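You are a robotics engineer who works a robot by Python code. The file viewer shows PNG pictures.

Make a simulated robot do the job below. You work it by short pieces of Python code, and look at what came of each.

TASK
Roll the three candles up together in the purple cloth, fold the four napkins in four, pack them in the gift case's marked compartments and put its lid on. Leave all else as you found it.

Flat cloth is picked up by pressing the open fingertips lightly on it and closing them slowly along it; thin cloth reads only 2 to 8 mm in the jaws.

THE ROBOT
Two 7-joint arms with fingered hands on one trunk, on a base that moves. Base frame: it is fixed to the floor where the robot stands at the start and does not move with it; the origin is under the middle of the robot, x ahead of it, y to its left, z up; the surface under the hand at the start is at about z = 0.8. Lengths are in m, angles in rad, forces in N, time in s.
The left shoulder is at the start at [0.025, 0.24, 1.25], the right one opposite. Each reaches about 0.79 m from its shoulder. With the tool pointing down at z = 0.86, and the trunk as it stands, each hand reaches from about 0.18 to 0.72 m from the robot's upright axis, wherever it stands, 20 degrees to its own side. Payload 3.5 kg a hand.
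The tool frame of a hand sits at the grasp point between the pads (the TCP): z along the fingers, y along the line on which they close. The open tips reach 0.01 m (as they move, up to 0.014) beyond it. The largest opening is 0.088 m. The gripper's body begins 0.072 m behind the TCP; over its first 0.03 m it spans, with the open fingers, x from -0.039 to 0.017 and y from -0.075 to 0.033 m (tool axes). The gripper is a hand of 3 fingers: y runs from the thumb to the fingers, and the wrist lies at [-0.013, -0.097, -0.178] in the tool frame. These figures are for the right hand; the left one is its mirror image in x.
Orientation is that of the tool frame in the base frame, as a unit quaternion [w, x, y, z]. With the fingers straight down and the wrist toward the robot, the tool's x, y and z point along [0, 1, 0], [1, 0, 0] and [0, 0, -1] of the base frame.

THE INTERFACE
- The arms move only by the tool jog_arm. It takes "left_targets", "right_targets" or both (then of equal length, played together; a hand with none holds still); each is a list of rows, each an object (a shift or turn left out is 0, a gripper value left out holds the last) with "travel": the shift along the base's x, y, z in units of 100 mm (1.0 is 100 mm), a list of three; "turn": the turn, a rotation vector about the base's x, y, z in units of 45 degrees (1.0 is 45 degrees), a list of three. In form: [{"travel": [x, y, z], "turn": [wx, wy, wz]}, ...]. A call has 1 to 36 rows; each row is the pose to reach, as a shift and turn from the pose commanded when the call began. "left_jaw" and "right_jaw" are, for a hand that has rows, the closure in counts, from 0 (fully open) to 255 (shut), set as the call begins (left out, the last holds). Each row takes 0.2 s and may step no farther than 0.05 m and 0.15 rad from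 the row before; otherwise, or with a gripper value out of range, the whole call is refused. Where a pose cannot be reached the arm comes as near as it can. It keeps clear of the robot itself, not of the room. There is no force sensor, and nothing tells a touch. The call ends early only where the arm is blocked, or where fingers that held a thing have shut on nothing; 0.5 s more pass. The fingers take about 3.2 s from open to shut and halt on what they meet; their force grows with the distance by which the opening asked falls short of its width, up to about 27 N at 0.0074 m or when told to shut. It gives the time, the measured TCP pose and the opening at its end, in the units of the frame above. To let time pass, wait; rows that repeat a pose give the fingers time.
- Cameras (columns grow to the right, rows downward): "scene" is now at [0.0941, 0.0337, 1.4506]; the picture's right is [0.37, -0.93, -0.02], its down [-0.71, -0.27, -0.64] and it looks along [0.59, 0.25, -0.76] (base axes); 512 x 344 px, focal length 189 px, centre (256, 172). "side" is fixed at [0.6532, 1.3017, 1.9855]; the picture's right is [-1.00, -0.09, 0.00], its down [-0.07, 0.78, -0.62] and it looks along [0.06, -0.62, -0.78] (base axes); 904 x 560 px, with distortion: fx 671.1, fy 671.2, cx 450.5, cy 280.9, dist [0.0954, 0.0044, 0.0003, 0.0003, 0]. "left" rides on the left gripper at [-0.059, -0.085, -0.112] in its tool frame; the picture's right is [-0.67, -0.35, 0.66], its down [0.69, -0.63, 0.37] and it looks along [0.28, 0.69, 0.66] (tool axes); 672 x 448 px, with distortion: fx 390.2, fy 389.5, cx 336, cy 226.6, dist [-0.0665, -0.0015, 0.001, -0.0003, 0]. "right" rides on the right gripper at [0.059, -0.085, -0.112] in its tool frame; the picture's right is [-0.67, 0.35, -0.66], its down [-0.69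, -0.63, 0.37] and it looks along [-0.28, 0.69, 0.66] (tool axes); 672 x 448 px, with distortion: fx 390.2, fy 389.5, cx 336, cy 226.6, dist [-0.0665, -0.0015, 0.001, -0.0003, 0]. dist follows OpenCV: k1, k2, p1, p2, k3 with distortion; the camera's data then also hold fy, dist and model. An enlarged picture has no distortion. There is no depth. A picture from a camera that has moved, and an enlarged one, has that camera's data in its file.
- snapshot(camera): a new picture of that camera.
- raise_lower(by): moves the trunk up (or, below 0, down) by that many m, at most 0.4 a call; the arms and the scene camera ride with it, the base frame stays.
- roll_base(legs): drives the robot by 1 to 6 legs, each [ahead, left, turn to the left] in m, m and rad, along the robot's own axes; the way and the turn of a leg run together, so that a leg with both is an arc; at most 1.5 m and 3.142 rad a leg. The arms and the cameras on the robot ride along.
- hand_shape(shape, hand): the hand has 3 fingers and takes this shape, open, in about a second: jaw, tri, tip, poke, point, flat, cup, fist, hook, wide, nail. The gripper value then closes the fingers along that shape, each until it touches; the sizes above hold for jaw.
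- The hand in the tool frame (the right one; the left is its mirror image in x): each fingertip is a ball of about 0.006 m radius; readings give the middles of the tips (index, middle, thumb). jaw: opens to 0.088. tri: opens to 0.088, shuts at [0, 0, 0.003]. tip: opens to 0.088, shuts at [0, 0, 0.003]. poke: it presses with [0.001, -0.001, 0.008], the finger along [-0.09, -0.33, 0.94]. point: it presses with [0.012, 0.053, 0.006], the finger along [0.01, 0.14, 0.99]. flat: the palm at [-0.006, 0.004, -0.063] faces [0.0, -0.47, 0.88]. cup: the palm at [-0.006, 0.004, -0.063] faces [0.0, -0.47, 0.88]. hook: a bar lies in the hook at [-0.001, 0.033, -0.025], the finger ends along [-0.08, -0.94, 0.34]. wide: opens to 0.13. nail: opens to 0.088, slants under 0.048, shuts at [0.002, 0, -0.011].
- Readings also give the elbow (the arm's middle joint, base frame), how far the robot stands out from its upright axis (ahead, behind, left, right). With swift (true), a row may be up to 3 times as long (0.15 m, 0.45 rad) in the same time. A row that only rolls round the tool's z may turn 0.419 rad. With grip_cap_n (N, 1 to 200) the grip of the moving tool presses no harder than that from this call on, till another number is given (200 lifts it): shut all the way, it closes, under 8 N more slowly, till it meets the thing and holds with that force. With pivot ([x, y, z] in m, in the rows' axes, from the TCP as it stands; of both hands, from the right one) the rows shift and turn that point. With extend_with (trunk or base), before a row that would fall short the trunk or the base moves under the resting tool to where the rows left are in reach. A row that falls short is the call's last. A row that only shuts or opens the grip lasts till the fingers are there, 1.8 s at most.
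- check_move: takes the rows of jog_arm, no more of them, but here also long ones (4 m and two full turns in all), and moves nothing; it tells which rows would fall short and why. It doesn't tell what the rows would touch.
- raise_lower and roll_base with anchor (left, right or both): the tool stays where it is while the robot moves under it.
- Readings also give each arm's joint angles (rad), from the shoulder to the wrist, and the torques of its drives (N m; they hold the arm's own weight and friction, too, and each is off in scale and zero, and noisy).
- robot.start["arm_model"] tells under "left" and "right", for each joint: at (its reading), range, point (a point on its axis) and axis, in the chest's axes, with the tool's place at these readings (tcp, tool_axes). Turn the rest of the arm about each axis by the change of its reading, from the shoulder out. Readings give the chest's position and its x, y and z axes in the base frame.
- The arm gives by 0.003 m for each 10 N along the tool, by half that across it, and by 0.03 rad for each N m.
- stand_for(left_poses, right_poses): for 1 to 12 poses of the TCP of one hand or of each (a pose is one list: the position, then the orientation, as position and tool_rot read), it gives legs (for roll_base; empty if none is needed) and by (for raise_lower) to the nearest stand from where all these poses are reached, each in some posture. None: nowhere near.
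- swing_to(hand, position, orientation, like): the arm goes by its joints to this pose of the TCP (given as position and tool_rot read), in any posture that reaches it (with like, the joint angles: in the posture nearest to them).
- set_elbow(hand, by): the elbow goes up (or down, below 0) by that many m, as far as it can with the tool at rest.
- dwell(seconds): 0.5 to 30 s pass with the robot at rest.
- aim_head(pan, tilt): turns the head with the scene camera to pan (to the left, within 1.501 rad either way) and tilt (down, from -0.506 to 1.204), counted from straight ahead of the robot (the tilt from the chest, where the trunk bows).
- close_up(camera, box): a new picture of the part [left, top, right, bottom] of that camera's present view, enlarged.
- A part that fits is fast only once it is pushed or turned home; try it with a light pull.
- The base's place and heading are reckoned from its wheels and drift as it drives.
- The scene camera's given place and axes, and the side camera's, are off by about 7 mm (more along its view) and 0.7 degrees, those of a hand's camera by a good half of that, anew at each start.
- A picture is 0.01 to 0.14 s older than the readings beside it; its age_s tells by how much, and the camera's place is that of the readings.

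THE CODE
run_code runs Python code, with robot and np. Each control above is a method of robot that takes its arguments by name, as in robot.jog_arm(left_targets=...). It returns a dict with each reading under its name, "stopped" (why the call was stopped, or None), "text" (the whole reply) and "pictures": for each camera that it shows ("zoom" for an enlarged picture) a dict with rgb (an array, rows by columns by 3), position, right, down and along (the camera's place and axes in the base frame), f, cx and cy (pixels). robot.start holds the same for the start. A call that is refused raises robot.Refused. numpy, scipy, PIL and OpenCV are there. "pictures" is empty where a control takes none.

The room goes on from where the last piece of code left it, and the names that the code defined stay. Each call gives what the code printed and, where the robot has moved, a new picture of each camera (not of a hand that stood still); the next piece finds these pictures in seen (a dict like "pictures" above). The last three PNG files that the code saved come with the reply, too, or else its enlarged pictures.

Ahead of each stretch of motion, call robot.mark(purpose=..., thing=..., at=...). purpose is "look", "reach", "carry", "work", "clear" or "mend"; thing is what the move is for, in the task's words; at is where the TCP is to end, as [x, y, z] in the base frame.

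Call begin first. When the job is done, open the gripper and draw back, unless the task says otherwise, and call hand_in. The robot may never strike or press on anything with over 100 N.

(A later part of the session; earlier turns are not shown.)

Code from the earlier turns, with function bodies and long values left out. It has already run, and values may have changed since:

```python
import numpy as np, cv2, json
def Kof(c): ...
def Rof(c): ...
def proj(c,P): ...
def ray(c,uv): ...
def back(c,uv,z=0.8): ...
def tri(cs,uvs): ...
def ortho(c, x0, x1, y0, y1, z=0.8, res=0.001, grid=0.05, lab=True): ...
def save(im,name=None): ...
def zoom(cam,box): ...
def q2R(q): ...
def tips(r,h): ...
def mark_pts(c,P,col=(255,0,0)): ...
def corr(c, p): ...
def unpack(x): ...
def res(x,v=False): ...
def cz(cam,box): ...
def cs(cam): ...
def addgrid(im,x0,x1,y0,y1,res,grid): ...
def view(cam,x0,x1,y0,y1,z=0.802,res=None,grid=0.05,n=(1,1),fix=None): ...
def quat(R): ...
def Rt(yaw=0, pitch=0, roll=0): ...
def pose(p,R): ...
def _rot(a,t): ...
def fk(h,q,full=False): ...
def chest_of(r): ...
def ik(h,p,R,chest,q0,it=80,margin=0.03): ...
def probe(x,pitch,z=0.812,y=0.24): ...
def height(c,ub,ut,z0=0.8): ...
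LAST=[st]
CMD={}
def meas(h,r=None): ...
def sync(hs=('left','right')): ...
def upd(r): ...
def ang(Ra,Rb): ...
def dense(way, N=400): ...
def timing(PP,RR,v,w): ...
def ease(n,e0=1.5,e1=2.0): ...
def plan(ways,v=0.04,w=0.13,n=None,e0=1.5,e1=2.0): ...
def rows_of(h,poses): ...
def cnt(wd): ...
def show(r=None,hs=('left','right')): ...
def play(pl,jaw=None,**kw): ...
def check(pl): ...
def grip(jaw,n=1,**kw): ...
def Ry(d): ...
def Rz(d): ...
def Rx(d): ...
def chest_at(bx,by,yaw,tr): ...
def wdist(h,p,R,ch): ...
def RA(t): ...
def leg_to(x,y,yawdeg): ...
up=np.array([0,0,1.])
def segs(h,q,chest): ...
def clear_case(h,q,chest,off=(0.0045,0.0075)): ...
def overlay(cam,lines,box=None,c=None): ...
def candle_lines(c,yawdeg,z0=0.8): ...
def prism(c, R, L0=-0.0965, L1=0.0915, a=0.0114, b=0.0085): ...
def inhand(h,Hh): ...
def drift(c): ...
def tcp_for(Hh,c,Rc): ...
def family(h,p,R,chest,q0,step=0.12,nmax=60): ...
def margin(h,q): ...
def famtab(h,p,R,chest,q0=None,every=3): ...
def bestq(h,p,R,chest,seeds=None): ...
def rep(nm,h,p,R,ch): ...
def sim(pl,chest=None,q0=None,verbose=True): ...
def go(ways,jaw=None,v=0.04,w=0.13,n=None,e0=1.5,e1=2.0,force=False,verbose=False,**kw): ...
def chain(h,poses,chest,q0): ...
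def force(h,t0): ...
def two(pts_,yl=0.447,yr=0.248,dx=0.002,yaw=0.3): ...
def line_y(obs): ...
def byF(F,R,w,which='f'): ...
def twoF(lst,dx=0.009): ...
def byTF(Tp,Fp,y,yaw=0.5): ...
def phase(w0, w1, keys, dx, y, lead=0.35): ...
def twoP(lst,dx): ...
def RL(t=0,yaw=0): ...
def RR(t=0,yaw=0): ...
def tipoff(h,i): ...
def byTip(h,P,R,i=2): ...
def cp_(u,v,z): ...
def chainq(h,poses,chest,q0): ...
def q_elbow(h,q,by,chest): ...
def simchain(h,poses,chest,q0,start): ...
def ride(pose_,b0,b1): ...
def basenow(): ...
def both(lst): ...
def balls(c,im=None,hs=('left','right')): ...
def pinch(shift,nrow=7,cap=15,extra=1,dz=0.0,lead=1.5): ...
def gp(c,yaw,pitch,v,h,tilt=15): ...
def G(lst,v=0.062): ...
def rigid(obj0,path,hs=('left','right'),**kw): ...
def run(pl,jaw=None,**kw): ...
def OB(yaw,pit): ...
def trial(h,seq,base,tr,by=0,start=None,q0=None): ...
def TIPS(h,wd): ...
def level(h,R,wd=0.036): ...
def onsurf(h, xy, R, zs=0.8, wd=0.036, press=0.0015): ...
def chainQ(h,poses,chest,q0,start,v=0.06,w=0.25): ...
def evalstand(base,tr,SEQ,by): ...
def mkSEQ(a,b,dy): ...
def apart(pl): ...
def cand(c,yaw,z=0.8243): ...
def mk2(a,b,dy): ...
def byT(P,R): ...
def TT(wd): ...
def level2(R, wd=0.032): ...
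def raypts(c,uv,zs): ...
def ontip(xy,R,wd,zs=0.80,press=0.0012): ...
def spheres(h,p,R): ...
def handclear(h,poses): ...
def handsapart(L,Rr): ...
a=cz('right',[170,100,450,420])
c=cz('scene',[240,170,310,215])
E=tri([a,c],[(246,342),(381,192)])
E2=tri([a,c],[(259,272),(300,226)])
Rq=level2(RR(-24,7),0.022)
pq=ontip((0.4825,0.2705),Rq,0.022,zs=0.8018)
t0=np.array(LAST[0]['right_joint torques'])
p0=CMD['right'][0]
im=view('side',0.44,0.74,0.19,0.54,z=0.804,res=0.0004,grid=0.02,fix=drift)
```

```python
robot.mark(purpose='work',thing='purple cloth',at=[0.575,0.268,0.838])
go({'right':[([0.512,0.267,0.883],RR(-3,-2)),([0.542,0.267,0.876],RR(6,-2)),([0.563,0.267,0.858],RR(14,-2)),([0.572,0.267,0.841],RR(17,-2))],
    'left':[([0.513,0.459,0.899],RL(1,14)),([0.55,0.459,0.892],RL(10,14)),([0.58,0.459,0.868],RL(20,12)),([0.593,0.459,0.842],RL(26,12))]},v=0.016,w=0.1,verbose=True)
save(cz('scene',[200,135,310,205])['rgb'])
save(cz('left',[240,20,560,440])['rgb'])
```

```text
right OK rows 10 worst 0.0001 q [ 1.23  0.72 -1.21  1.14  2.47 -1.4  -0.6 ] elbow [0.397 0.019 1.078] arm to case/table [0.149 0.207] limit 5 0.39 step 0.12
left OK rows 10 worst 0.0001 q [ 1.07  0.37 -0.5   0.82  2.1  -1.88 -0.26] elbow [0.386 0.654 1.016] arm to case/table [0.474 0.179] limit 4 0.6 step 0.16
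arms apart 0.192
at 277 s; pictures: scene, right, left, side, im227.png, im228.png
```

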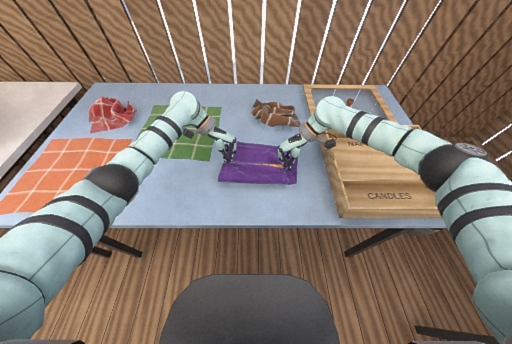

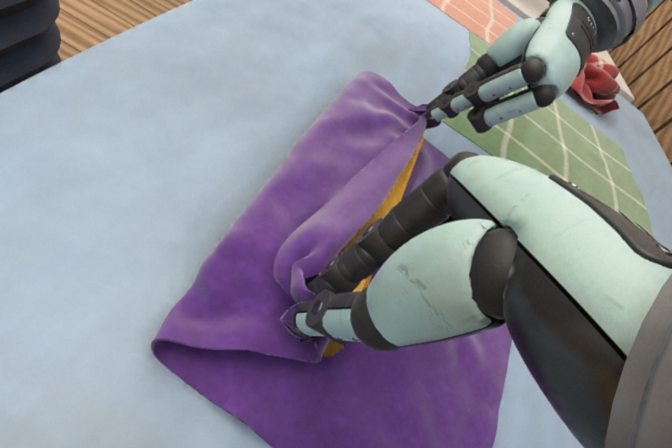

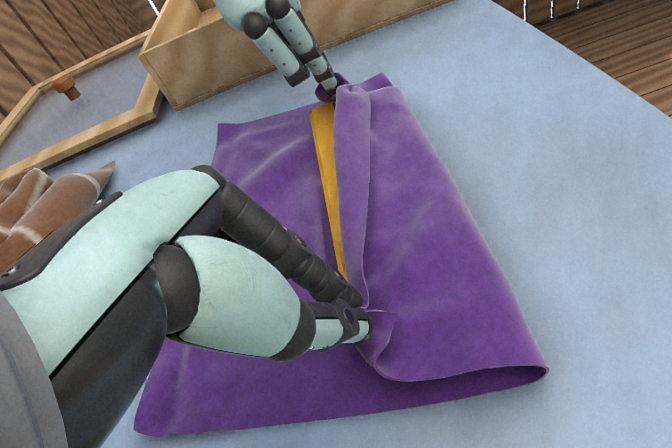

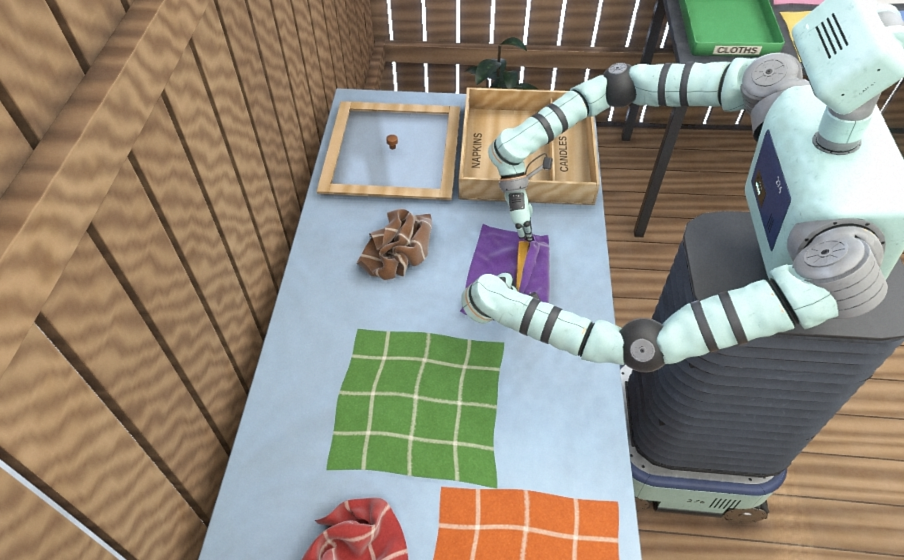

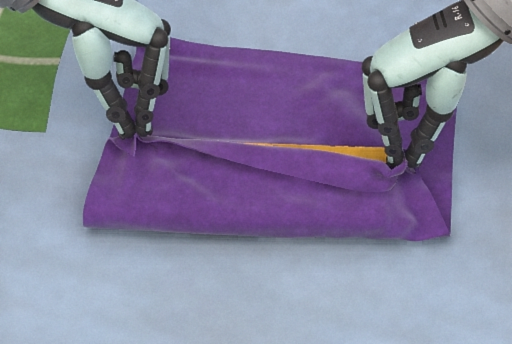

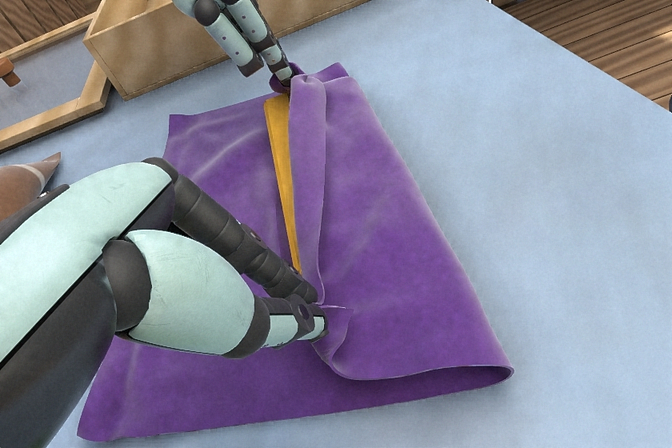

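```python
go({'right':[([0.577,0.267,0.8365],RR(17,-2))]},v=0.01)
grip({'right':0.022},n=1)
go({'right':[([0.574,0.267,0.85],RR(12,-2)),([0.56,0.268,0.862],RR(0,-2))]},v=0.015,verbose=True)
a=cz('right',[170,100,470,420]); save(a['rgb'])
c=cz('scene',[235,150,310,195]); save(c['rgb'])
l=cz('left',[270,50,430,250]); save(l['rgb'])
```

```text
right OK rows 5 worst 0.0002 q [ 1.18  0.91 -1.19  1.58  2.09 -1.07 -0.53] elbow [ 0.374 -0.033  1.093] arm to case/table [0.149 0.208] limit 5 0.42 step 0.15
at 281 s; pictures: scene, right, side, im229.png, im230.png, im231.png
```

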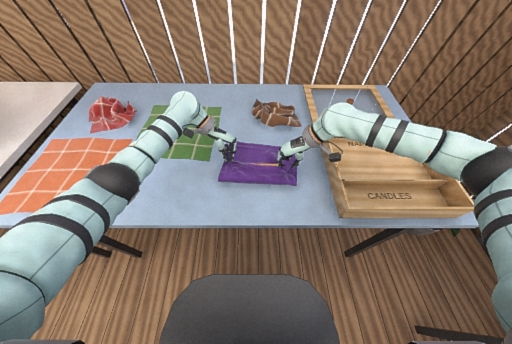

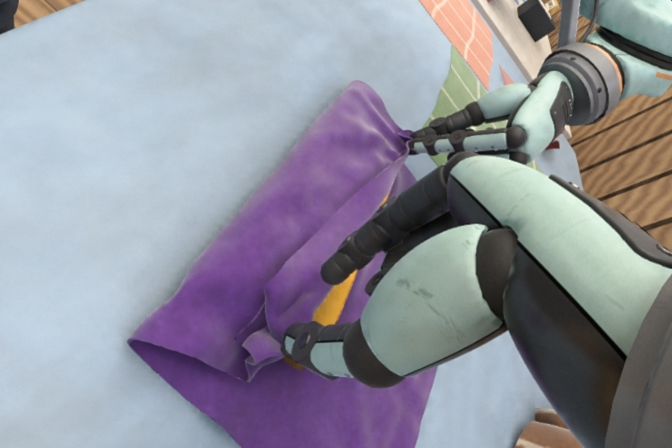

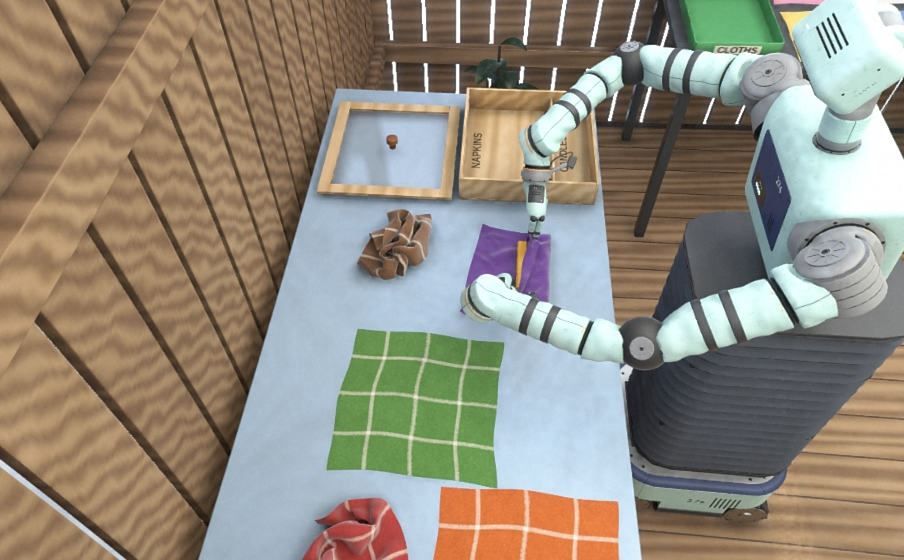

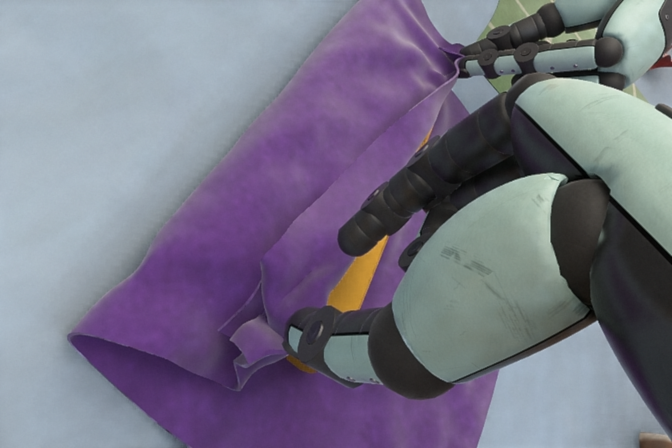

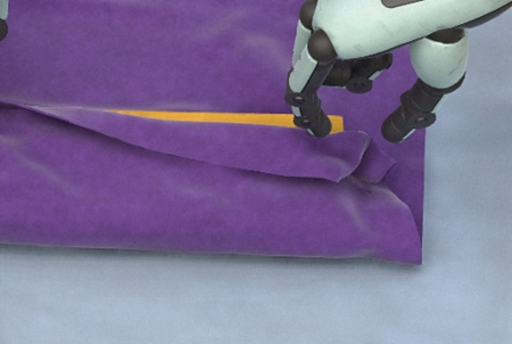

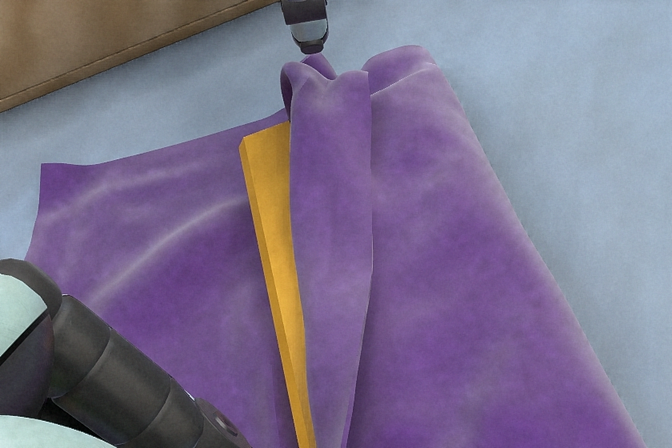

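```python
print(tri([a,c,l],[(262,262),(338,181),(368,72)]))
print(tri([a,l],[(262,262),(368,72)]))
for uv in [(280,177),(200,161),(120,135)]:
    print([back(c,uv,z)[0].round(4).tolist() for z in (0.826,0.83,0.834)])
zs=[0.824,0.828,0.832,0.836,0.84]
save(overlay('left',raypts(c,(280,177),zs)+raypts(c,(200,161),zs)+raypts(c,(280,128),zs),c=l))
print('A corner',back(l,(244,138),0.8243).round(4), back(c,(343,117),0.8243).round(4))
```

```text
(array([0.547 , 0.2731, 0.8322]), [0.00014758311656739152, 0.0010188141859001302, 0.0011253638024083248])
(array([0.5466, 0.2733, 0.8317]), [0.0005887077318984572, 0.0005887077318986831])
[[0.554, 0.2999, 0.826], [0.5513, 0.3004, 0.83], [0.5486, 0.3009, 0.834]]
[[0.5626, 0.339, 0.826], [0.5598, 0.3392, 0.83], [0.557, 0.3394, 0.834]]
[[0.5774, 0.3788, 0.826], [0.5745, 0.3787, 0.83], [0.5716, 0.3787, 0.834]]
A corner [[0.5925 0.2724 0.8243]] [[0.5926 0.266  0.8243]]
at 281 s; pictures: im232.png
```

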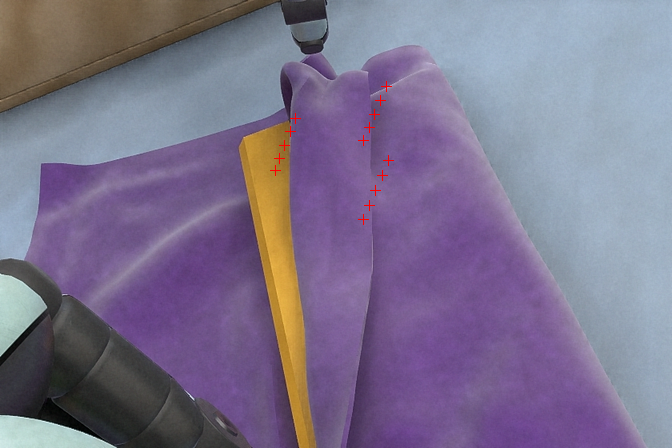

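```python
wd=0.04
def tp2(x,z,ln,y=0.309):
    R=level2(RR(ln,-4),wd); return (np.array([x,y,z])-(TT(wd)@R.T).mean(0),R)
robot.mark(purpose='work',thing='purple cloth',at=[0.606,0.309,0.82])
go({'right':[tp2(0.535,0.848,-14,0.30),tp2(0.535,0.8335,-18)]},jaw={'right':wd},v=0.015,verbose=True)
print(tips(LAST[0],'right').round(4))
go({'right':[tp2(0.556,0.8328,-18),tp2(0.572,0.835,-12),tp2(0.587,0.8365,-4),tp2(0.600,0.833,3),tp2(0.6055,0.824,6),tp2(0.6062,0.817,6)]},v=0.009,verbose=True)
a=cz('right',[170,100,470,420]); save(a['rgb'])
c=cz('scene',[205,145,310,200]); save(c['rgb'])
l=cz('left',[230,50,450,330]); save(l['rgb'])
```

```text
right OK rows 6 worst 0.0002 q [ 1.12  0.91 -1.29  1.88  1.29 -0.76 -0.12] elbow [ 0.365 -0.038  1.076] arm to case/table [0.161 0.208] limit 4 0.64 step 0.24
[[0.537  0.3346 0.8335]
 [0.5289 0.3076 0.8765]
 [0.533  0.2842 0.8332]]
right OK rows 12 worst 0.0002 q [ 1.24  0.62 -1.23  1.09  2.26 -1.16 -0.68] elbow [0.405 0.047 1.068] arm to case/table [0.153 0.194] limit 5 0.6 step 0.16
at 286 s; pictures: scene, right, side, im233.png, im234.png, im235.png
```

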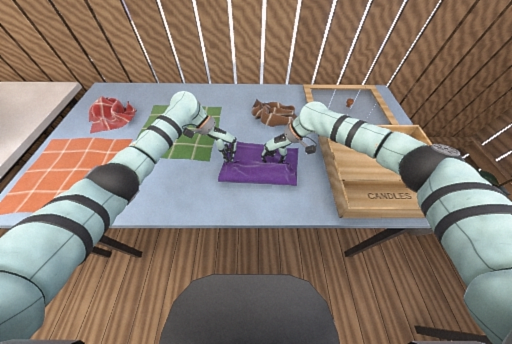

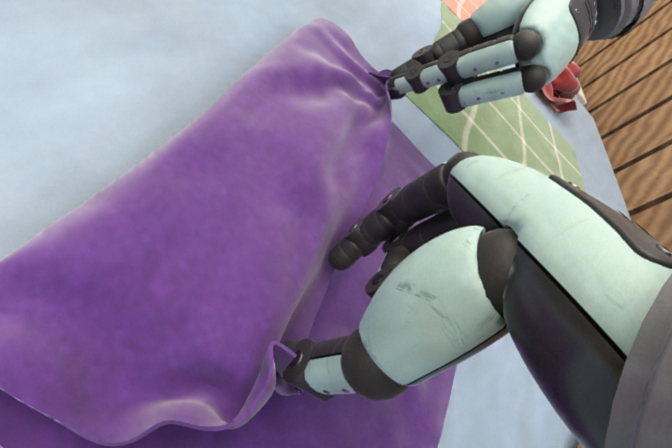

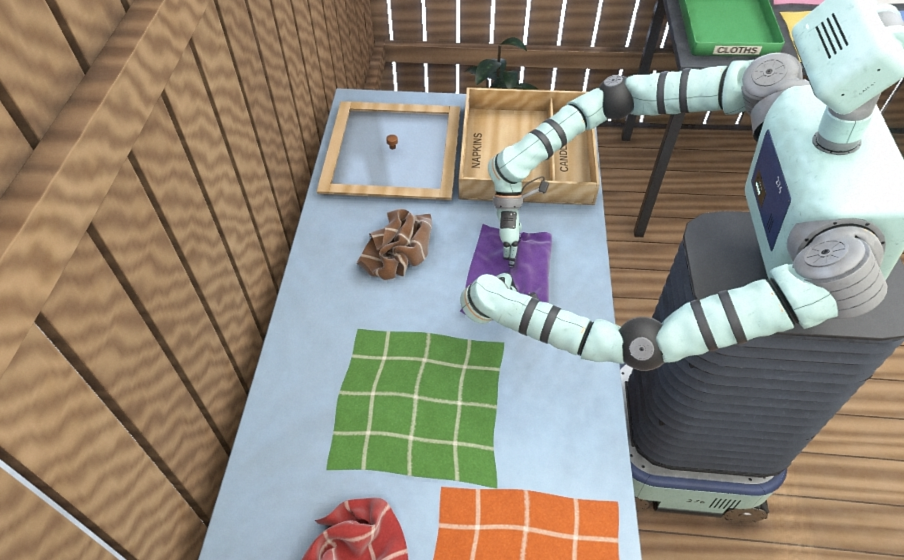

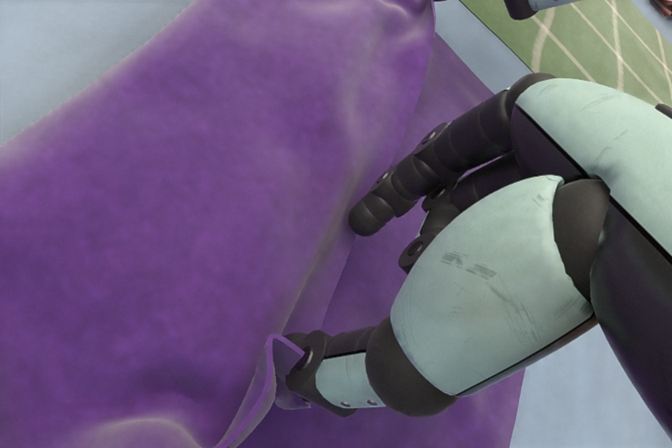

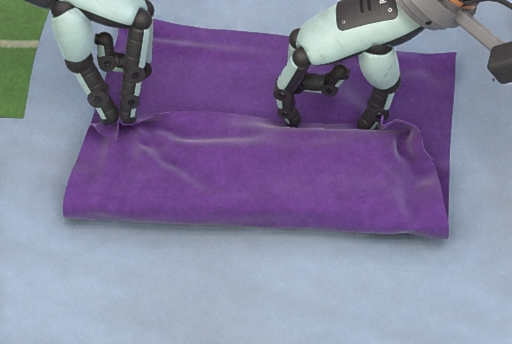

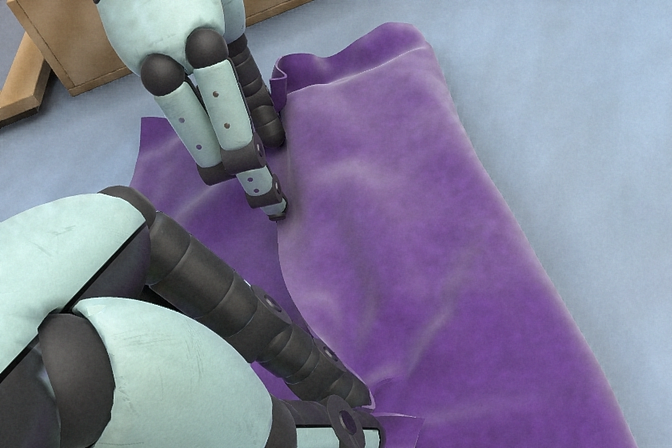

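```python
go({'left':[([0.598,0.459,0.834],RL(26,12))]},v=0.01)
robot.mark(purpose='reach',thing='purple cloth',at=[0.70,0.44,0.81])
grip({'left':0.026},n=1)
ways={'left':[([0.615,0.457,0.848],RL(18,10)),([0.675,0.448,0.855],RL(-6,6)),([0.697,0.445,0.838],RL(-12,4))],
      'right':[([0.618,0.305,0.826],RR(3,-4)),([0.655,0.255,0.848],RR(-8,-6)),([0.671,0.232,0.838],RR(-12,-8))]}
pl=plan(ways,v=0.025); sim(pl); print(handclear('right',pl['right']))
run(pl,{'right':0.026}); show()
save(cz('scene',[205,130,310,200])['rgb'])
save(view('left',0.62,0.74,0.39,0.51,z=0.802,res=0.0002,grid=0.01))
save(view('right',0.62,0.74,0.17,0.29,z=0.802,res=0.0002,grid=0.01))
```

```text
left OK rows 8 worst 0.0002 q [ 1.12  0.31 -0.48  0.8   1.61 -1.4  -0.88] elbow [0.394 0.633 1.024] arm to case/table [0.449 0.196] limit 2 0.71 step 0.12
right OK rows 8 worst 0.0001 q [ 1.19  0.77 -1.14  1.16  2.04 -0.97 -0.84] elbow [0.389 0.001 1.076] arm to case/table [0.148 0.198] limit 5 0.63 step 0.04
arms apart 0.159
(np.float64(0.053), np.float64(0.046))
left OK rows 8 worst 0.0002 q [ 1.12  0.31 -0.48  0.8   1.61 -1.4  -0.88] elbow [0.394 0.633 1.024] arm to case/table [0.449 0.196] limit 2 0.71 step 0.12
right OK rows 8 worst 0.0001 q [ 1.19  0.77 -1.14  1.16  2.04 -0.97 -0.84] elbow [0.389 0.001 1.076] arm to case/table [0.148 0.198] limit 5 0.63 step 0.04
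arms apart 0.159
left p [0.6971 0.445  0.8381] err mm [ 0.1 -0.   0.1] ang 0.1 w 0.027 elb [0.391, 0.635, 1.024] q [1.119, 0.309, -0.48, 0.819, 1.606, -1.401, -0.862]
right p [0.6715 0.2331 0.8384] err mm [0.5 1.1 0.4] ang 0.3 w 0.0274 elb [0.387, 0.001, 1.082] q [1.196, 0.782, -1.157, 1.175, 2.047, -0.96, -0.836]
t 290.8 base [0.0607, 0.3733, 0.009] chest [0.0731, 0.3725, 1.1613] [0.9916, 0.0099, -0.129] trunk [-0.237, 0.217]
at 291 s; pictures: scene, right, left, side, im236.png, im237.png, im238.png
```

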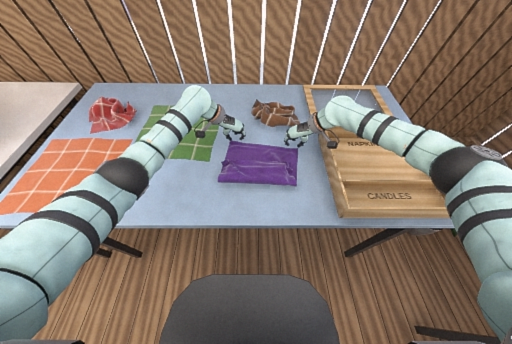

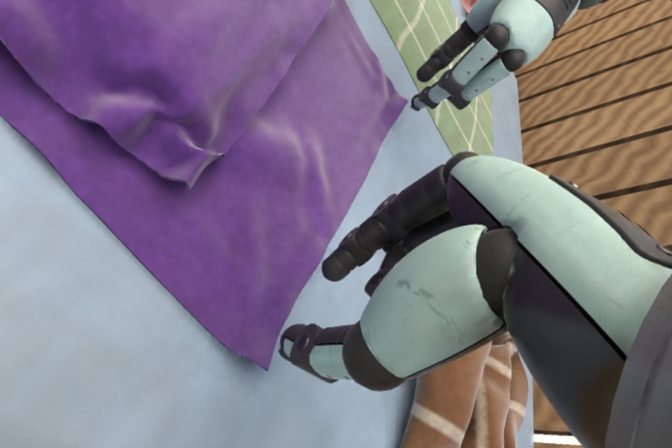

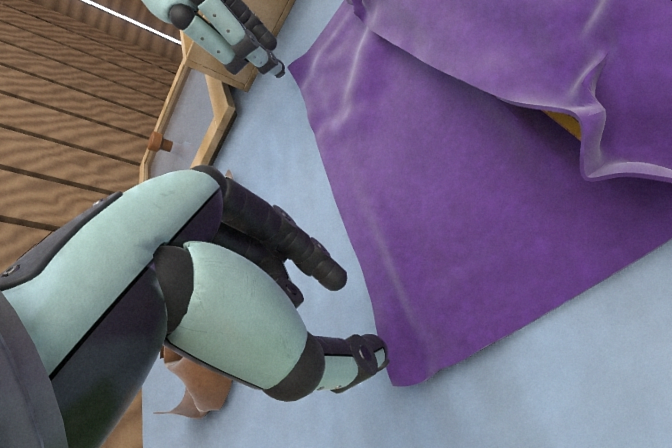

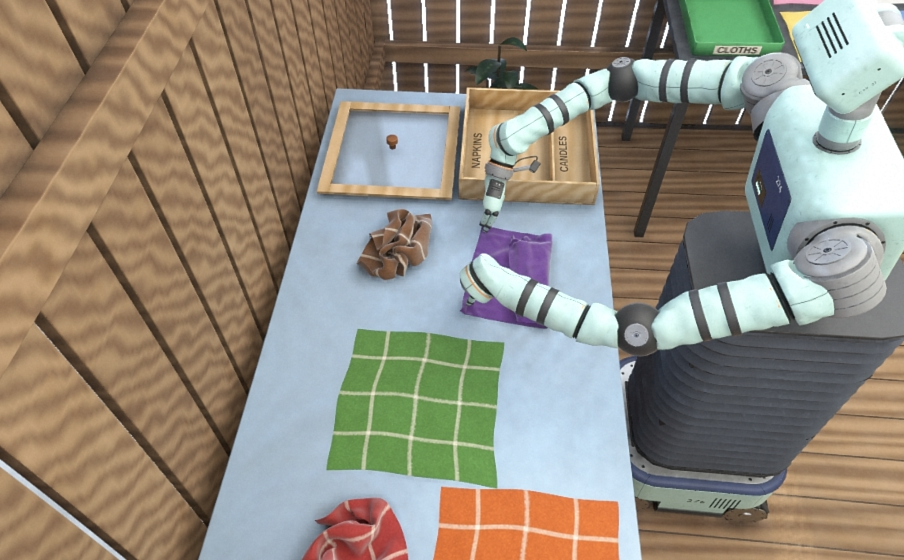

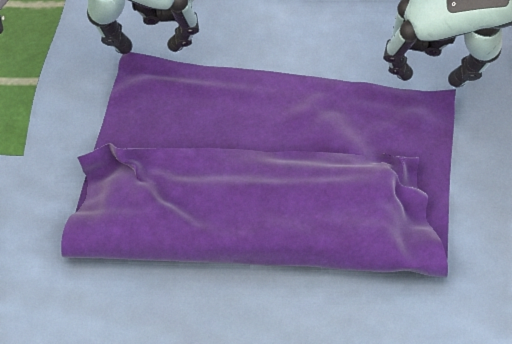

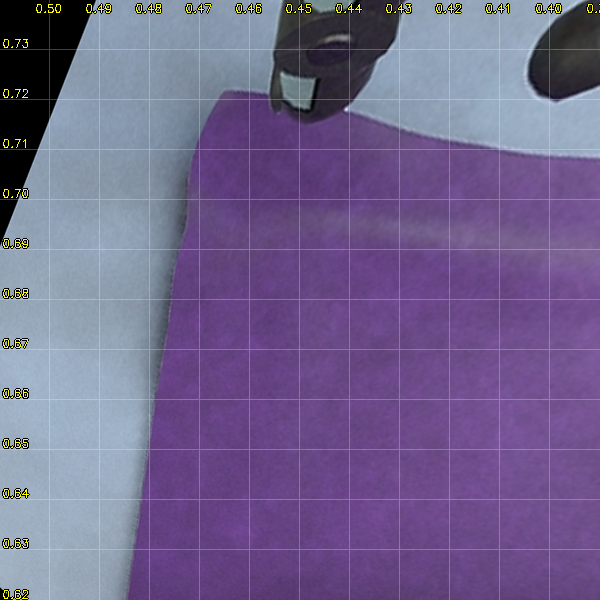

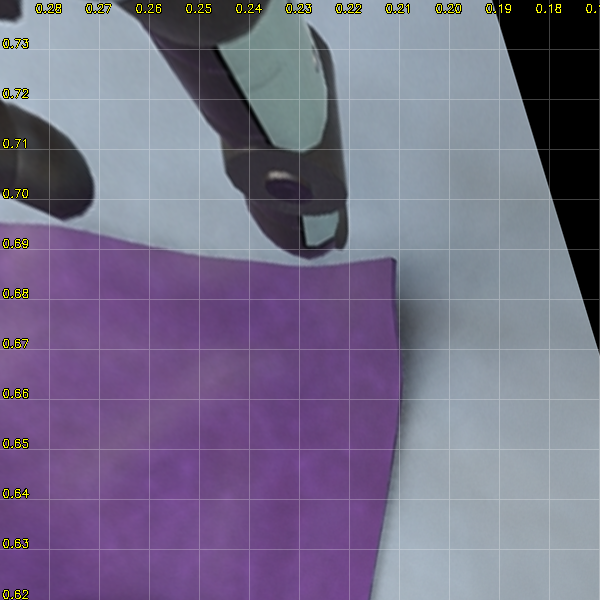

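```python
wd=0.026
Rl=level2(RL(-8,-2),wd); Rr=level2(RR(-8,-9),wd)
pl_=ontip((0.7035,0.4445),Rl,wd,press=0.0014); pr_=ontip((0.678,0.2295),Rr,wd,press=0.0014)
ch=chest_of(LAST[0])
seqL=[pl_,(pl_[0]+[0,-0.011,0],Rl),([0.68,0.436,0.868],RL(-15,0)),([0.61,0.444,0.909],RL(-30,4)),([0.55,0.447,0.888],RL(-45,6)),([0.522,0.447,0.845],RL(-56,6))]
seqR=[pr_,(pr_[0]+[0,0.011,0],Rr),([0.662,0.246,0.855],RR(-15,-8)),([0.605,0.255,0.901],RR(-30,-6)),([0.553,0.259,0.882],RR(-45,-6)),([0.528,0.259,0.845],RR(-56,-6))]
for h,s in [('left',seqL),('right',seqR)]:
    r=chainQ(h,s,ch,LAST[0][h+'_joint angles'],CMD[h]); print(h,round(r['worst'],4),round(r['mg'],2),r['j'],r['cl'],round(r['q6'],2),handclear(h,s))
t0={h:np.array(LAST[0][h+'_joint torques']) for h in ('left','right')}
go({'left':[(pl_[0]+up*0.012,Rl),pl_],'right':[(pr_[0]+up*0.012,Rr),pr_]},v=0.012)
for h in ('left','right'): print(h,force(h,t0[h]).round(1),tips(LAST[0],h)[[0,2]].round(4).tolist())
save(cz('left',[280,230,440,420])['rgb']); save(cz('right',[230,230,390,420])['rgb'])
```

```text
left 0.0002 0.38 4 0.149 0.95 (np.float64(0.272), np.float64(0.032))
right 0.0002 0.34 4 0.108 0.68 (np.float64(0.031), np.float64(0.032))
left BAD rows 5 worst 0.0065 q [ 1.34  0.18 -0.49  0.19  1.8  -1.38 -1.3 ] elbow [0.416 0.574 1.077] arm to case/table [0.444 0.187] limit 4 0.16 step 0.27
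NOT MOVED: left hand would fall short: row 3, 4, 5 (row 3: the arm is stretched; short by 0.005 m and 0.017 rad; the last pose is in reach with the trunk moved by -0.1 m; with extend_with the robot looks for a place from which the rows are in reach)
left fingertips at the last pose, as now bent (base frame): [[0.703, 0.425, 0.806], [0.704, 0.448, 0.849], [0.704, 0.464, 0.806]]
right fingertips at the last pose, as now bent (base frame): [[0.681, 0.249, 0.806], [0.679, 0.227, 0.848], [0.675, 0.211, 0.806]]
Traceback (most recent call last):
  File "code167", line 10, in <module>
    go({'left':[(pl_[0]+up*0.012,Rl),pl_],'right':[(pr_[0]+up*0.012,Rr),pr_]},v=0.012)
    ~~^^^^^^^^^^^^^^^^^^^^^^^^^^^^^^^^^^^^^^^^^^^^^^^^^^^^^^^^^^^^^^^^^^^^^^^^^^^^^^^^
  File "code33", line 25, in go
    if ('short' in t or not sim.ok) and not force: print('NOT MOVED:',t); raise RuntimeError('unreachable')
                                                                          ^^^^^^^^^^^^^^^^^^^^^^^^^^^^^^^^^
RuntimeError: unreachable
at 291 s; pictures: scene, side
```

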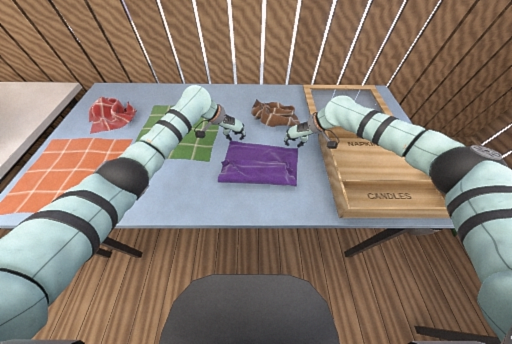

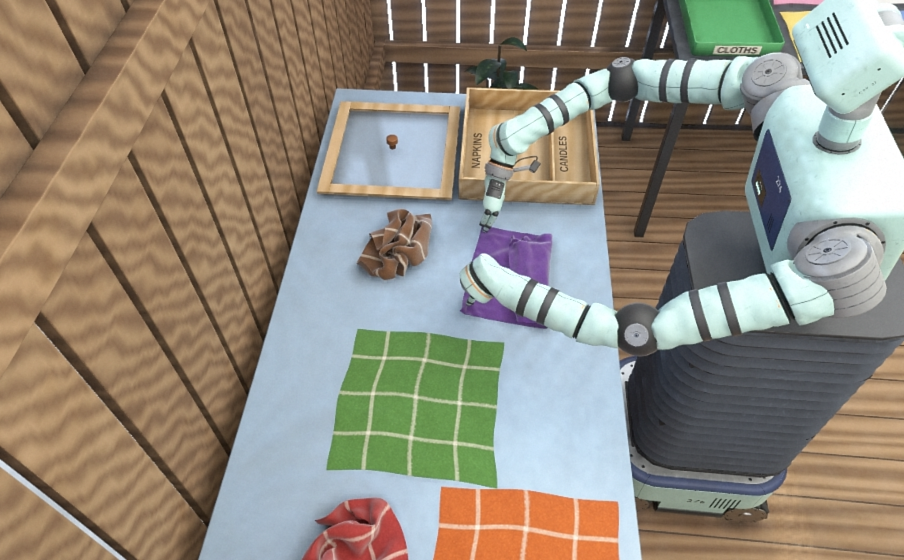

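```python
Rl=level2(RL(-15,1),wd); Rr=level2(RR(-12,-9),wd)
pl_=ontip((0.7035,0.4445),Rl,wd,press=0.0014); pr_=ontip((0.678,0.2295),Rr,wd,press=0.0014)
go({'left':[(pl_[0]+up*0.012,Rl),pl_],'right':[(pr_[0]+up*0.012,Rr),pr_]},v=0.012,verbose=True)
for h in ('left','right'): print(h,force(h,t0[h]).round(1),tips(LAST[0],h)[[0,2]].round(4).tolist())
save(cz('left',[280,230,440,420])['rgb']); save(cz('right',[230,230,390,420])['rgb'])
```

```text
left OK rows 5 worst 0.0001 q [ 1.12  0.26 -0.45  0.66  1.6  -1.31 -1.1 ] elbow [0.393 0.619 1.021] arm to case/table [0.441 0.182] limit 4 0.63 step 0.09
right OK rows 5 worst 0.0002 q [ 1.15  0.71 -1.13  1.05  2.06 -0.93 -0.94] elbow [0.389 0.014 1.06 ] arm to case/table [0.118 0.184] limit 5 0.8 step 0.04
arms apart 0.212
left [-1.1  1.9  3.8] [[0.7036, 0.4245, 0.8068], [0.7029, 0.4633, 0.8077]]
right [-0.3 -1.1  4.4] [[0.6805, 0.2495, 0.807], [0.6762, 0.2116, 0.8088]]
at 292 s; pictures: scene, right, left, side, im239.png, im240.png
```

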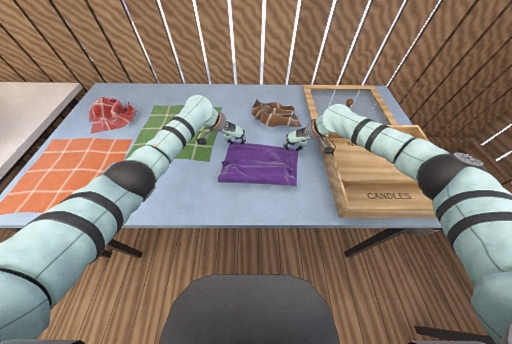

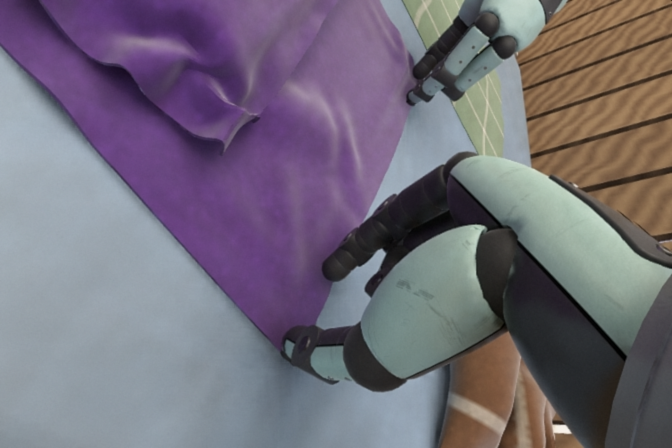

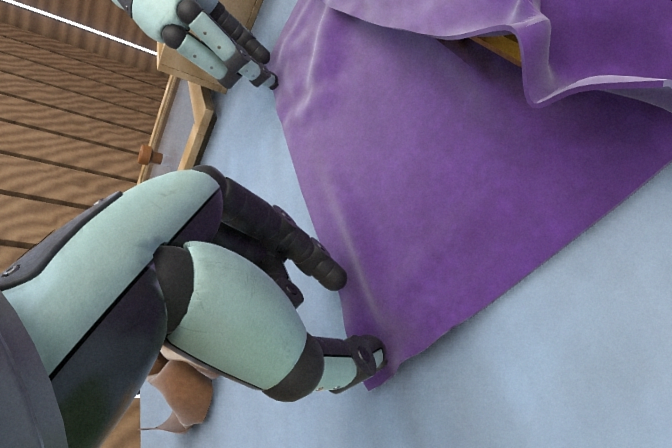

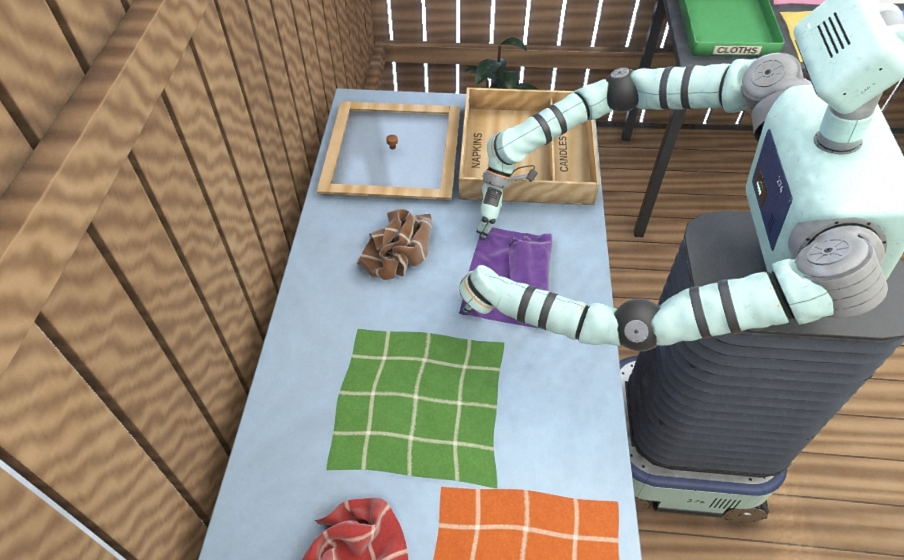

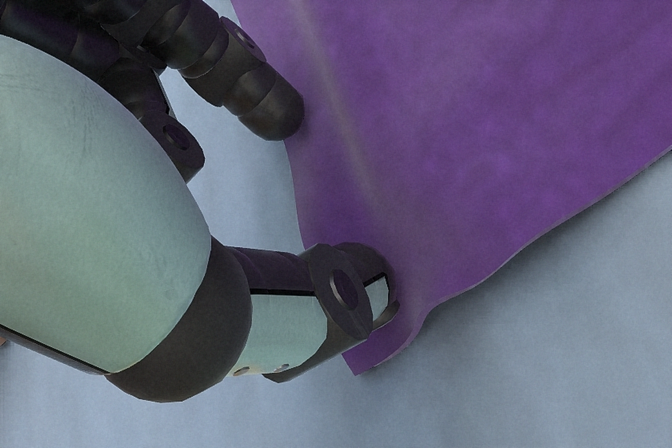

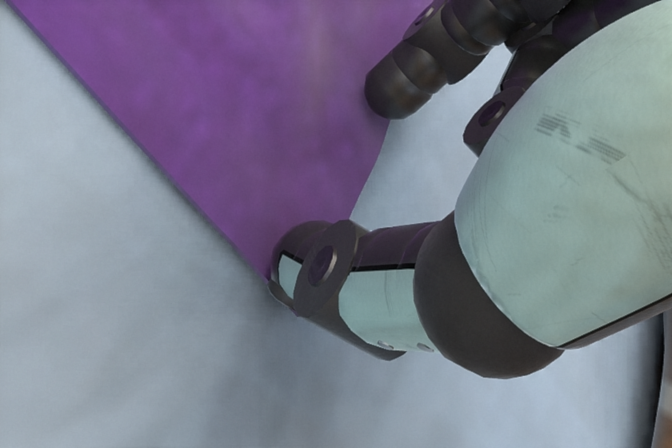

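```python
robot.mark(purpose='work',thing='purple cloth',at=[0.607,0.255,0.897])
pinch({'left':[0,-0.011,0],'right':[0.0015,0.011,0]},nrow=5,extra=0)
print(LAST[0]['left_fingertips'],LAST[0]['right_fingertips'])
go({'left':[([0.697,0.434,0.828],RL(-16,1)),([0.675,0.437,0.87],RL(-20,2)),([0.612,0.444,0.908],RL(-30,4))],
    'right':[([0.675,0.242,0.826],RR(-13,-9)),([0.658,0.247,0.858],RR(-18,-8)),([0.607,0.255,0.895],RR(-30,-6))]},v=0.02,w=0.1,verbose=True)
save(cz('scene',[200,125,310,200])['rgb'])
im=view('side',0.48,0.70,0.17,0.53,z=0.824,res=0.0004,grid=0.02,fix=drift); save(im)
```

```text
[[-0.0016, 0.0055, 0.0036], [0.0064, -0.0037, -0.0406], [0.0006, -0.0068, 0.0024]] [[0.0007, 0.0067, 0.0046], [-0.0065, -0.0032, -0.0389], [0.0002, -0.0066, 0.0031]]
left OK rows 9 worst 0.0001 q [ 0.81  0.53 -0.52  1.74  1.32 -1.39 -0.45] elbow [0.33  0.721 0.972] arm to case/table [0.432 0.179] limit 4 0.65 step 0.18
right OK rows 9 worst 0.0001 q [ 1.18  1.04 -1.22  1.83  1.32 -0.7  -0.29] elbow [ 0.355 -0.062  1.112] arm to case/table [0.126 0.189] limit 4 0.69 step 0.14
arms apart 0.183
at 297 s; pictures: scene, right, left, side, im241.png, im242.png
```

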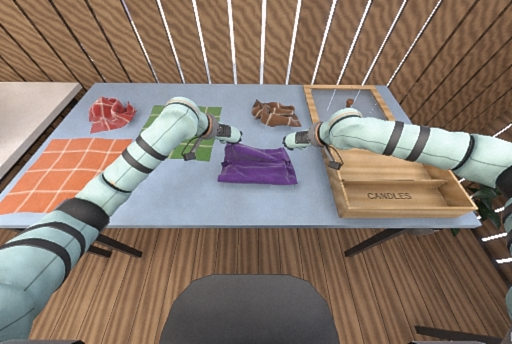

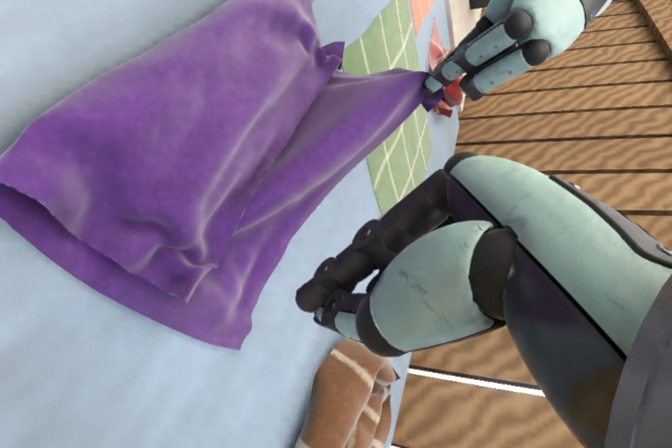

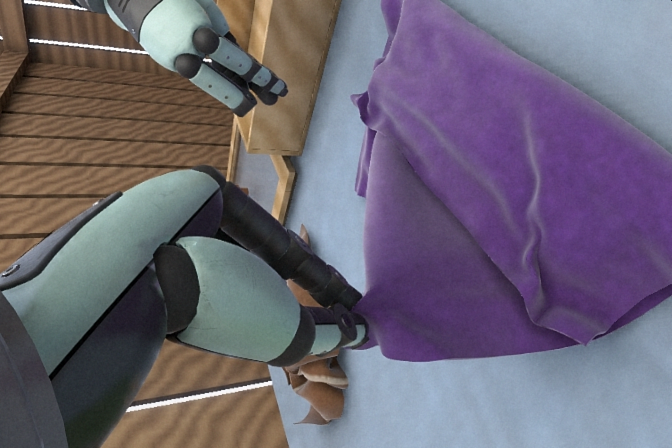

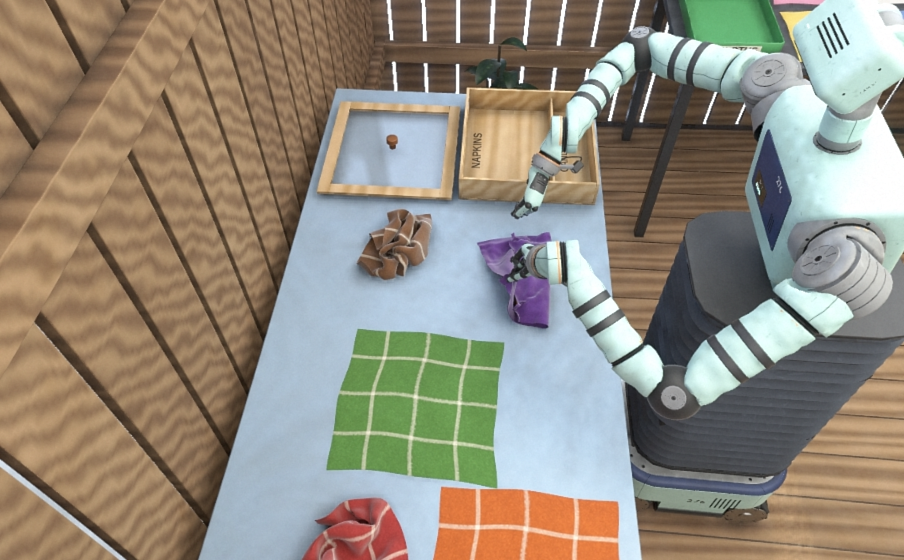

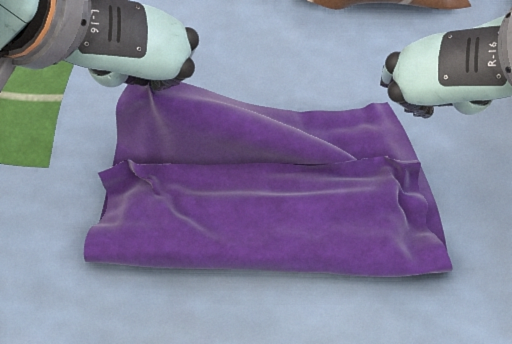

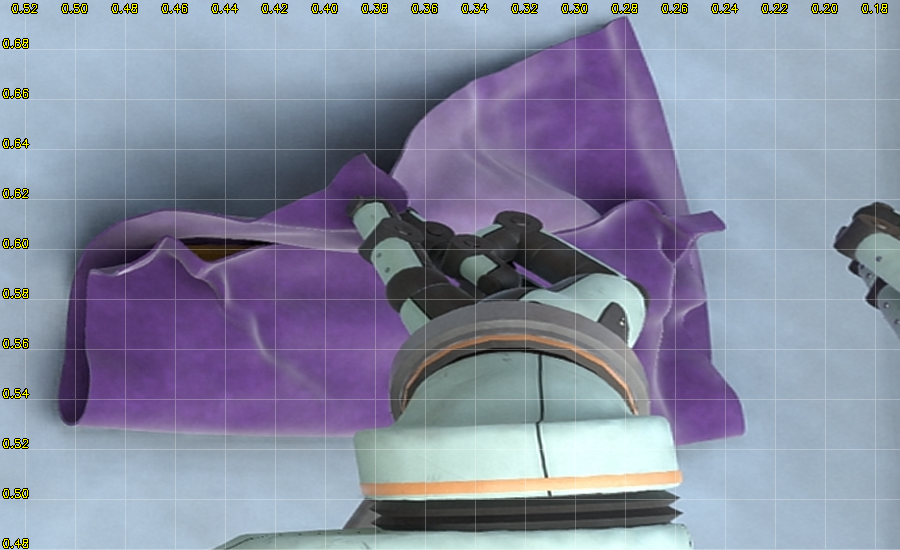

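```python
import inspect
show(LAST[0])
```

```text
left p [0.6111 0.4438 0.9085] err mm [-0.9 -0.2  0.5] ang 0.3 w 0.0 elb [0.33, 0.7229, 0.973] q [0.813, 0.538, -0.525, 1.754, 1.321, -1.4, -0.431]
right p [0.607  0.255  0.8948] err mm [ 0.   0.  -0.2] ang 0.1 w 0.0 elb [0.353, -0.062, 1.117] q [1.189, 1.051, -1.236, 1.84, 1.319, -0.689, -0.283]
t 296.9 base [0.0607, 0.3733, 0.009] chest [0.0724, 0.3725, 1.161] [0.9916, 0.0099, -0.1286] trunk [-0.237, 0.217]
at 297 s; pictures: none, as the robot has not moved
```

```python
save(view('scene',0.46,0.76,0.16,0.54,z=0.802,grid=0.02))
save(view('side',0.46,0.76,0.16,0.54,z=0.802,grid=0.02,fix=drift))
save(cs('right')['rgb'])
```

```text
at 298 s; pictures: im243.png, im244.png, im245.png
```

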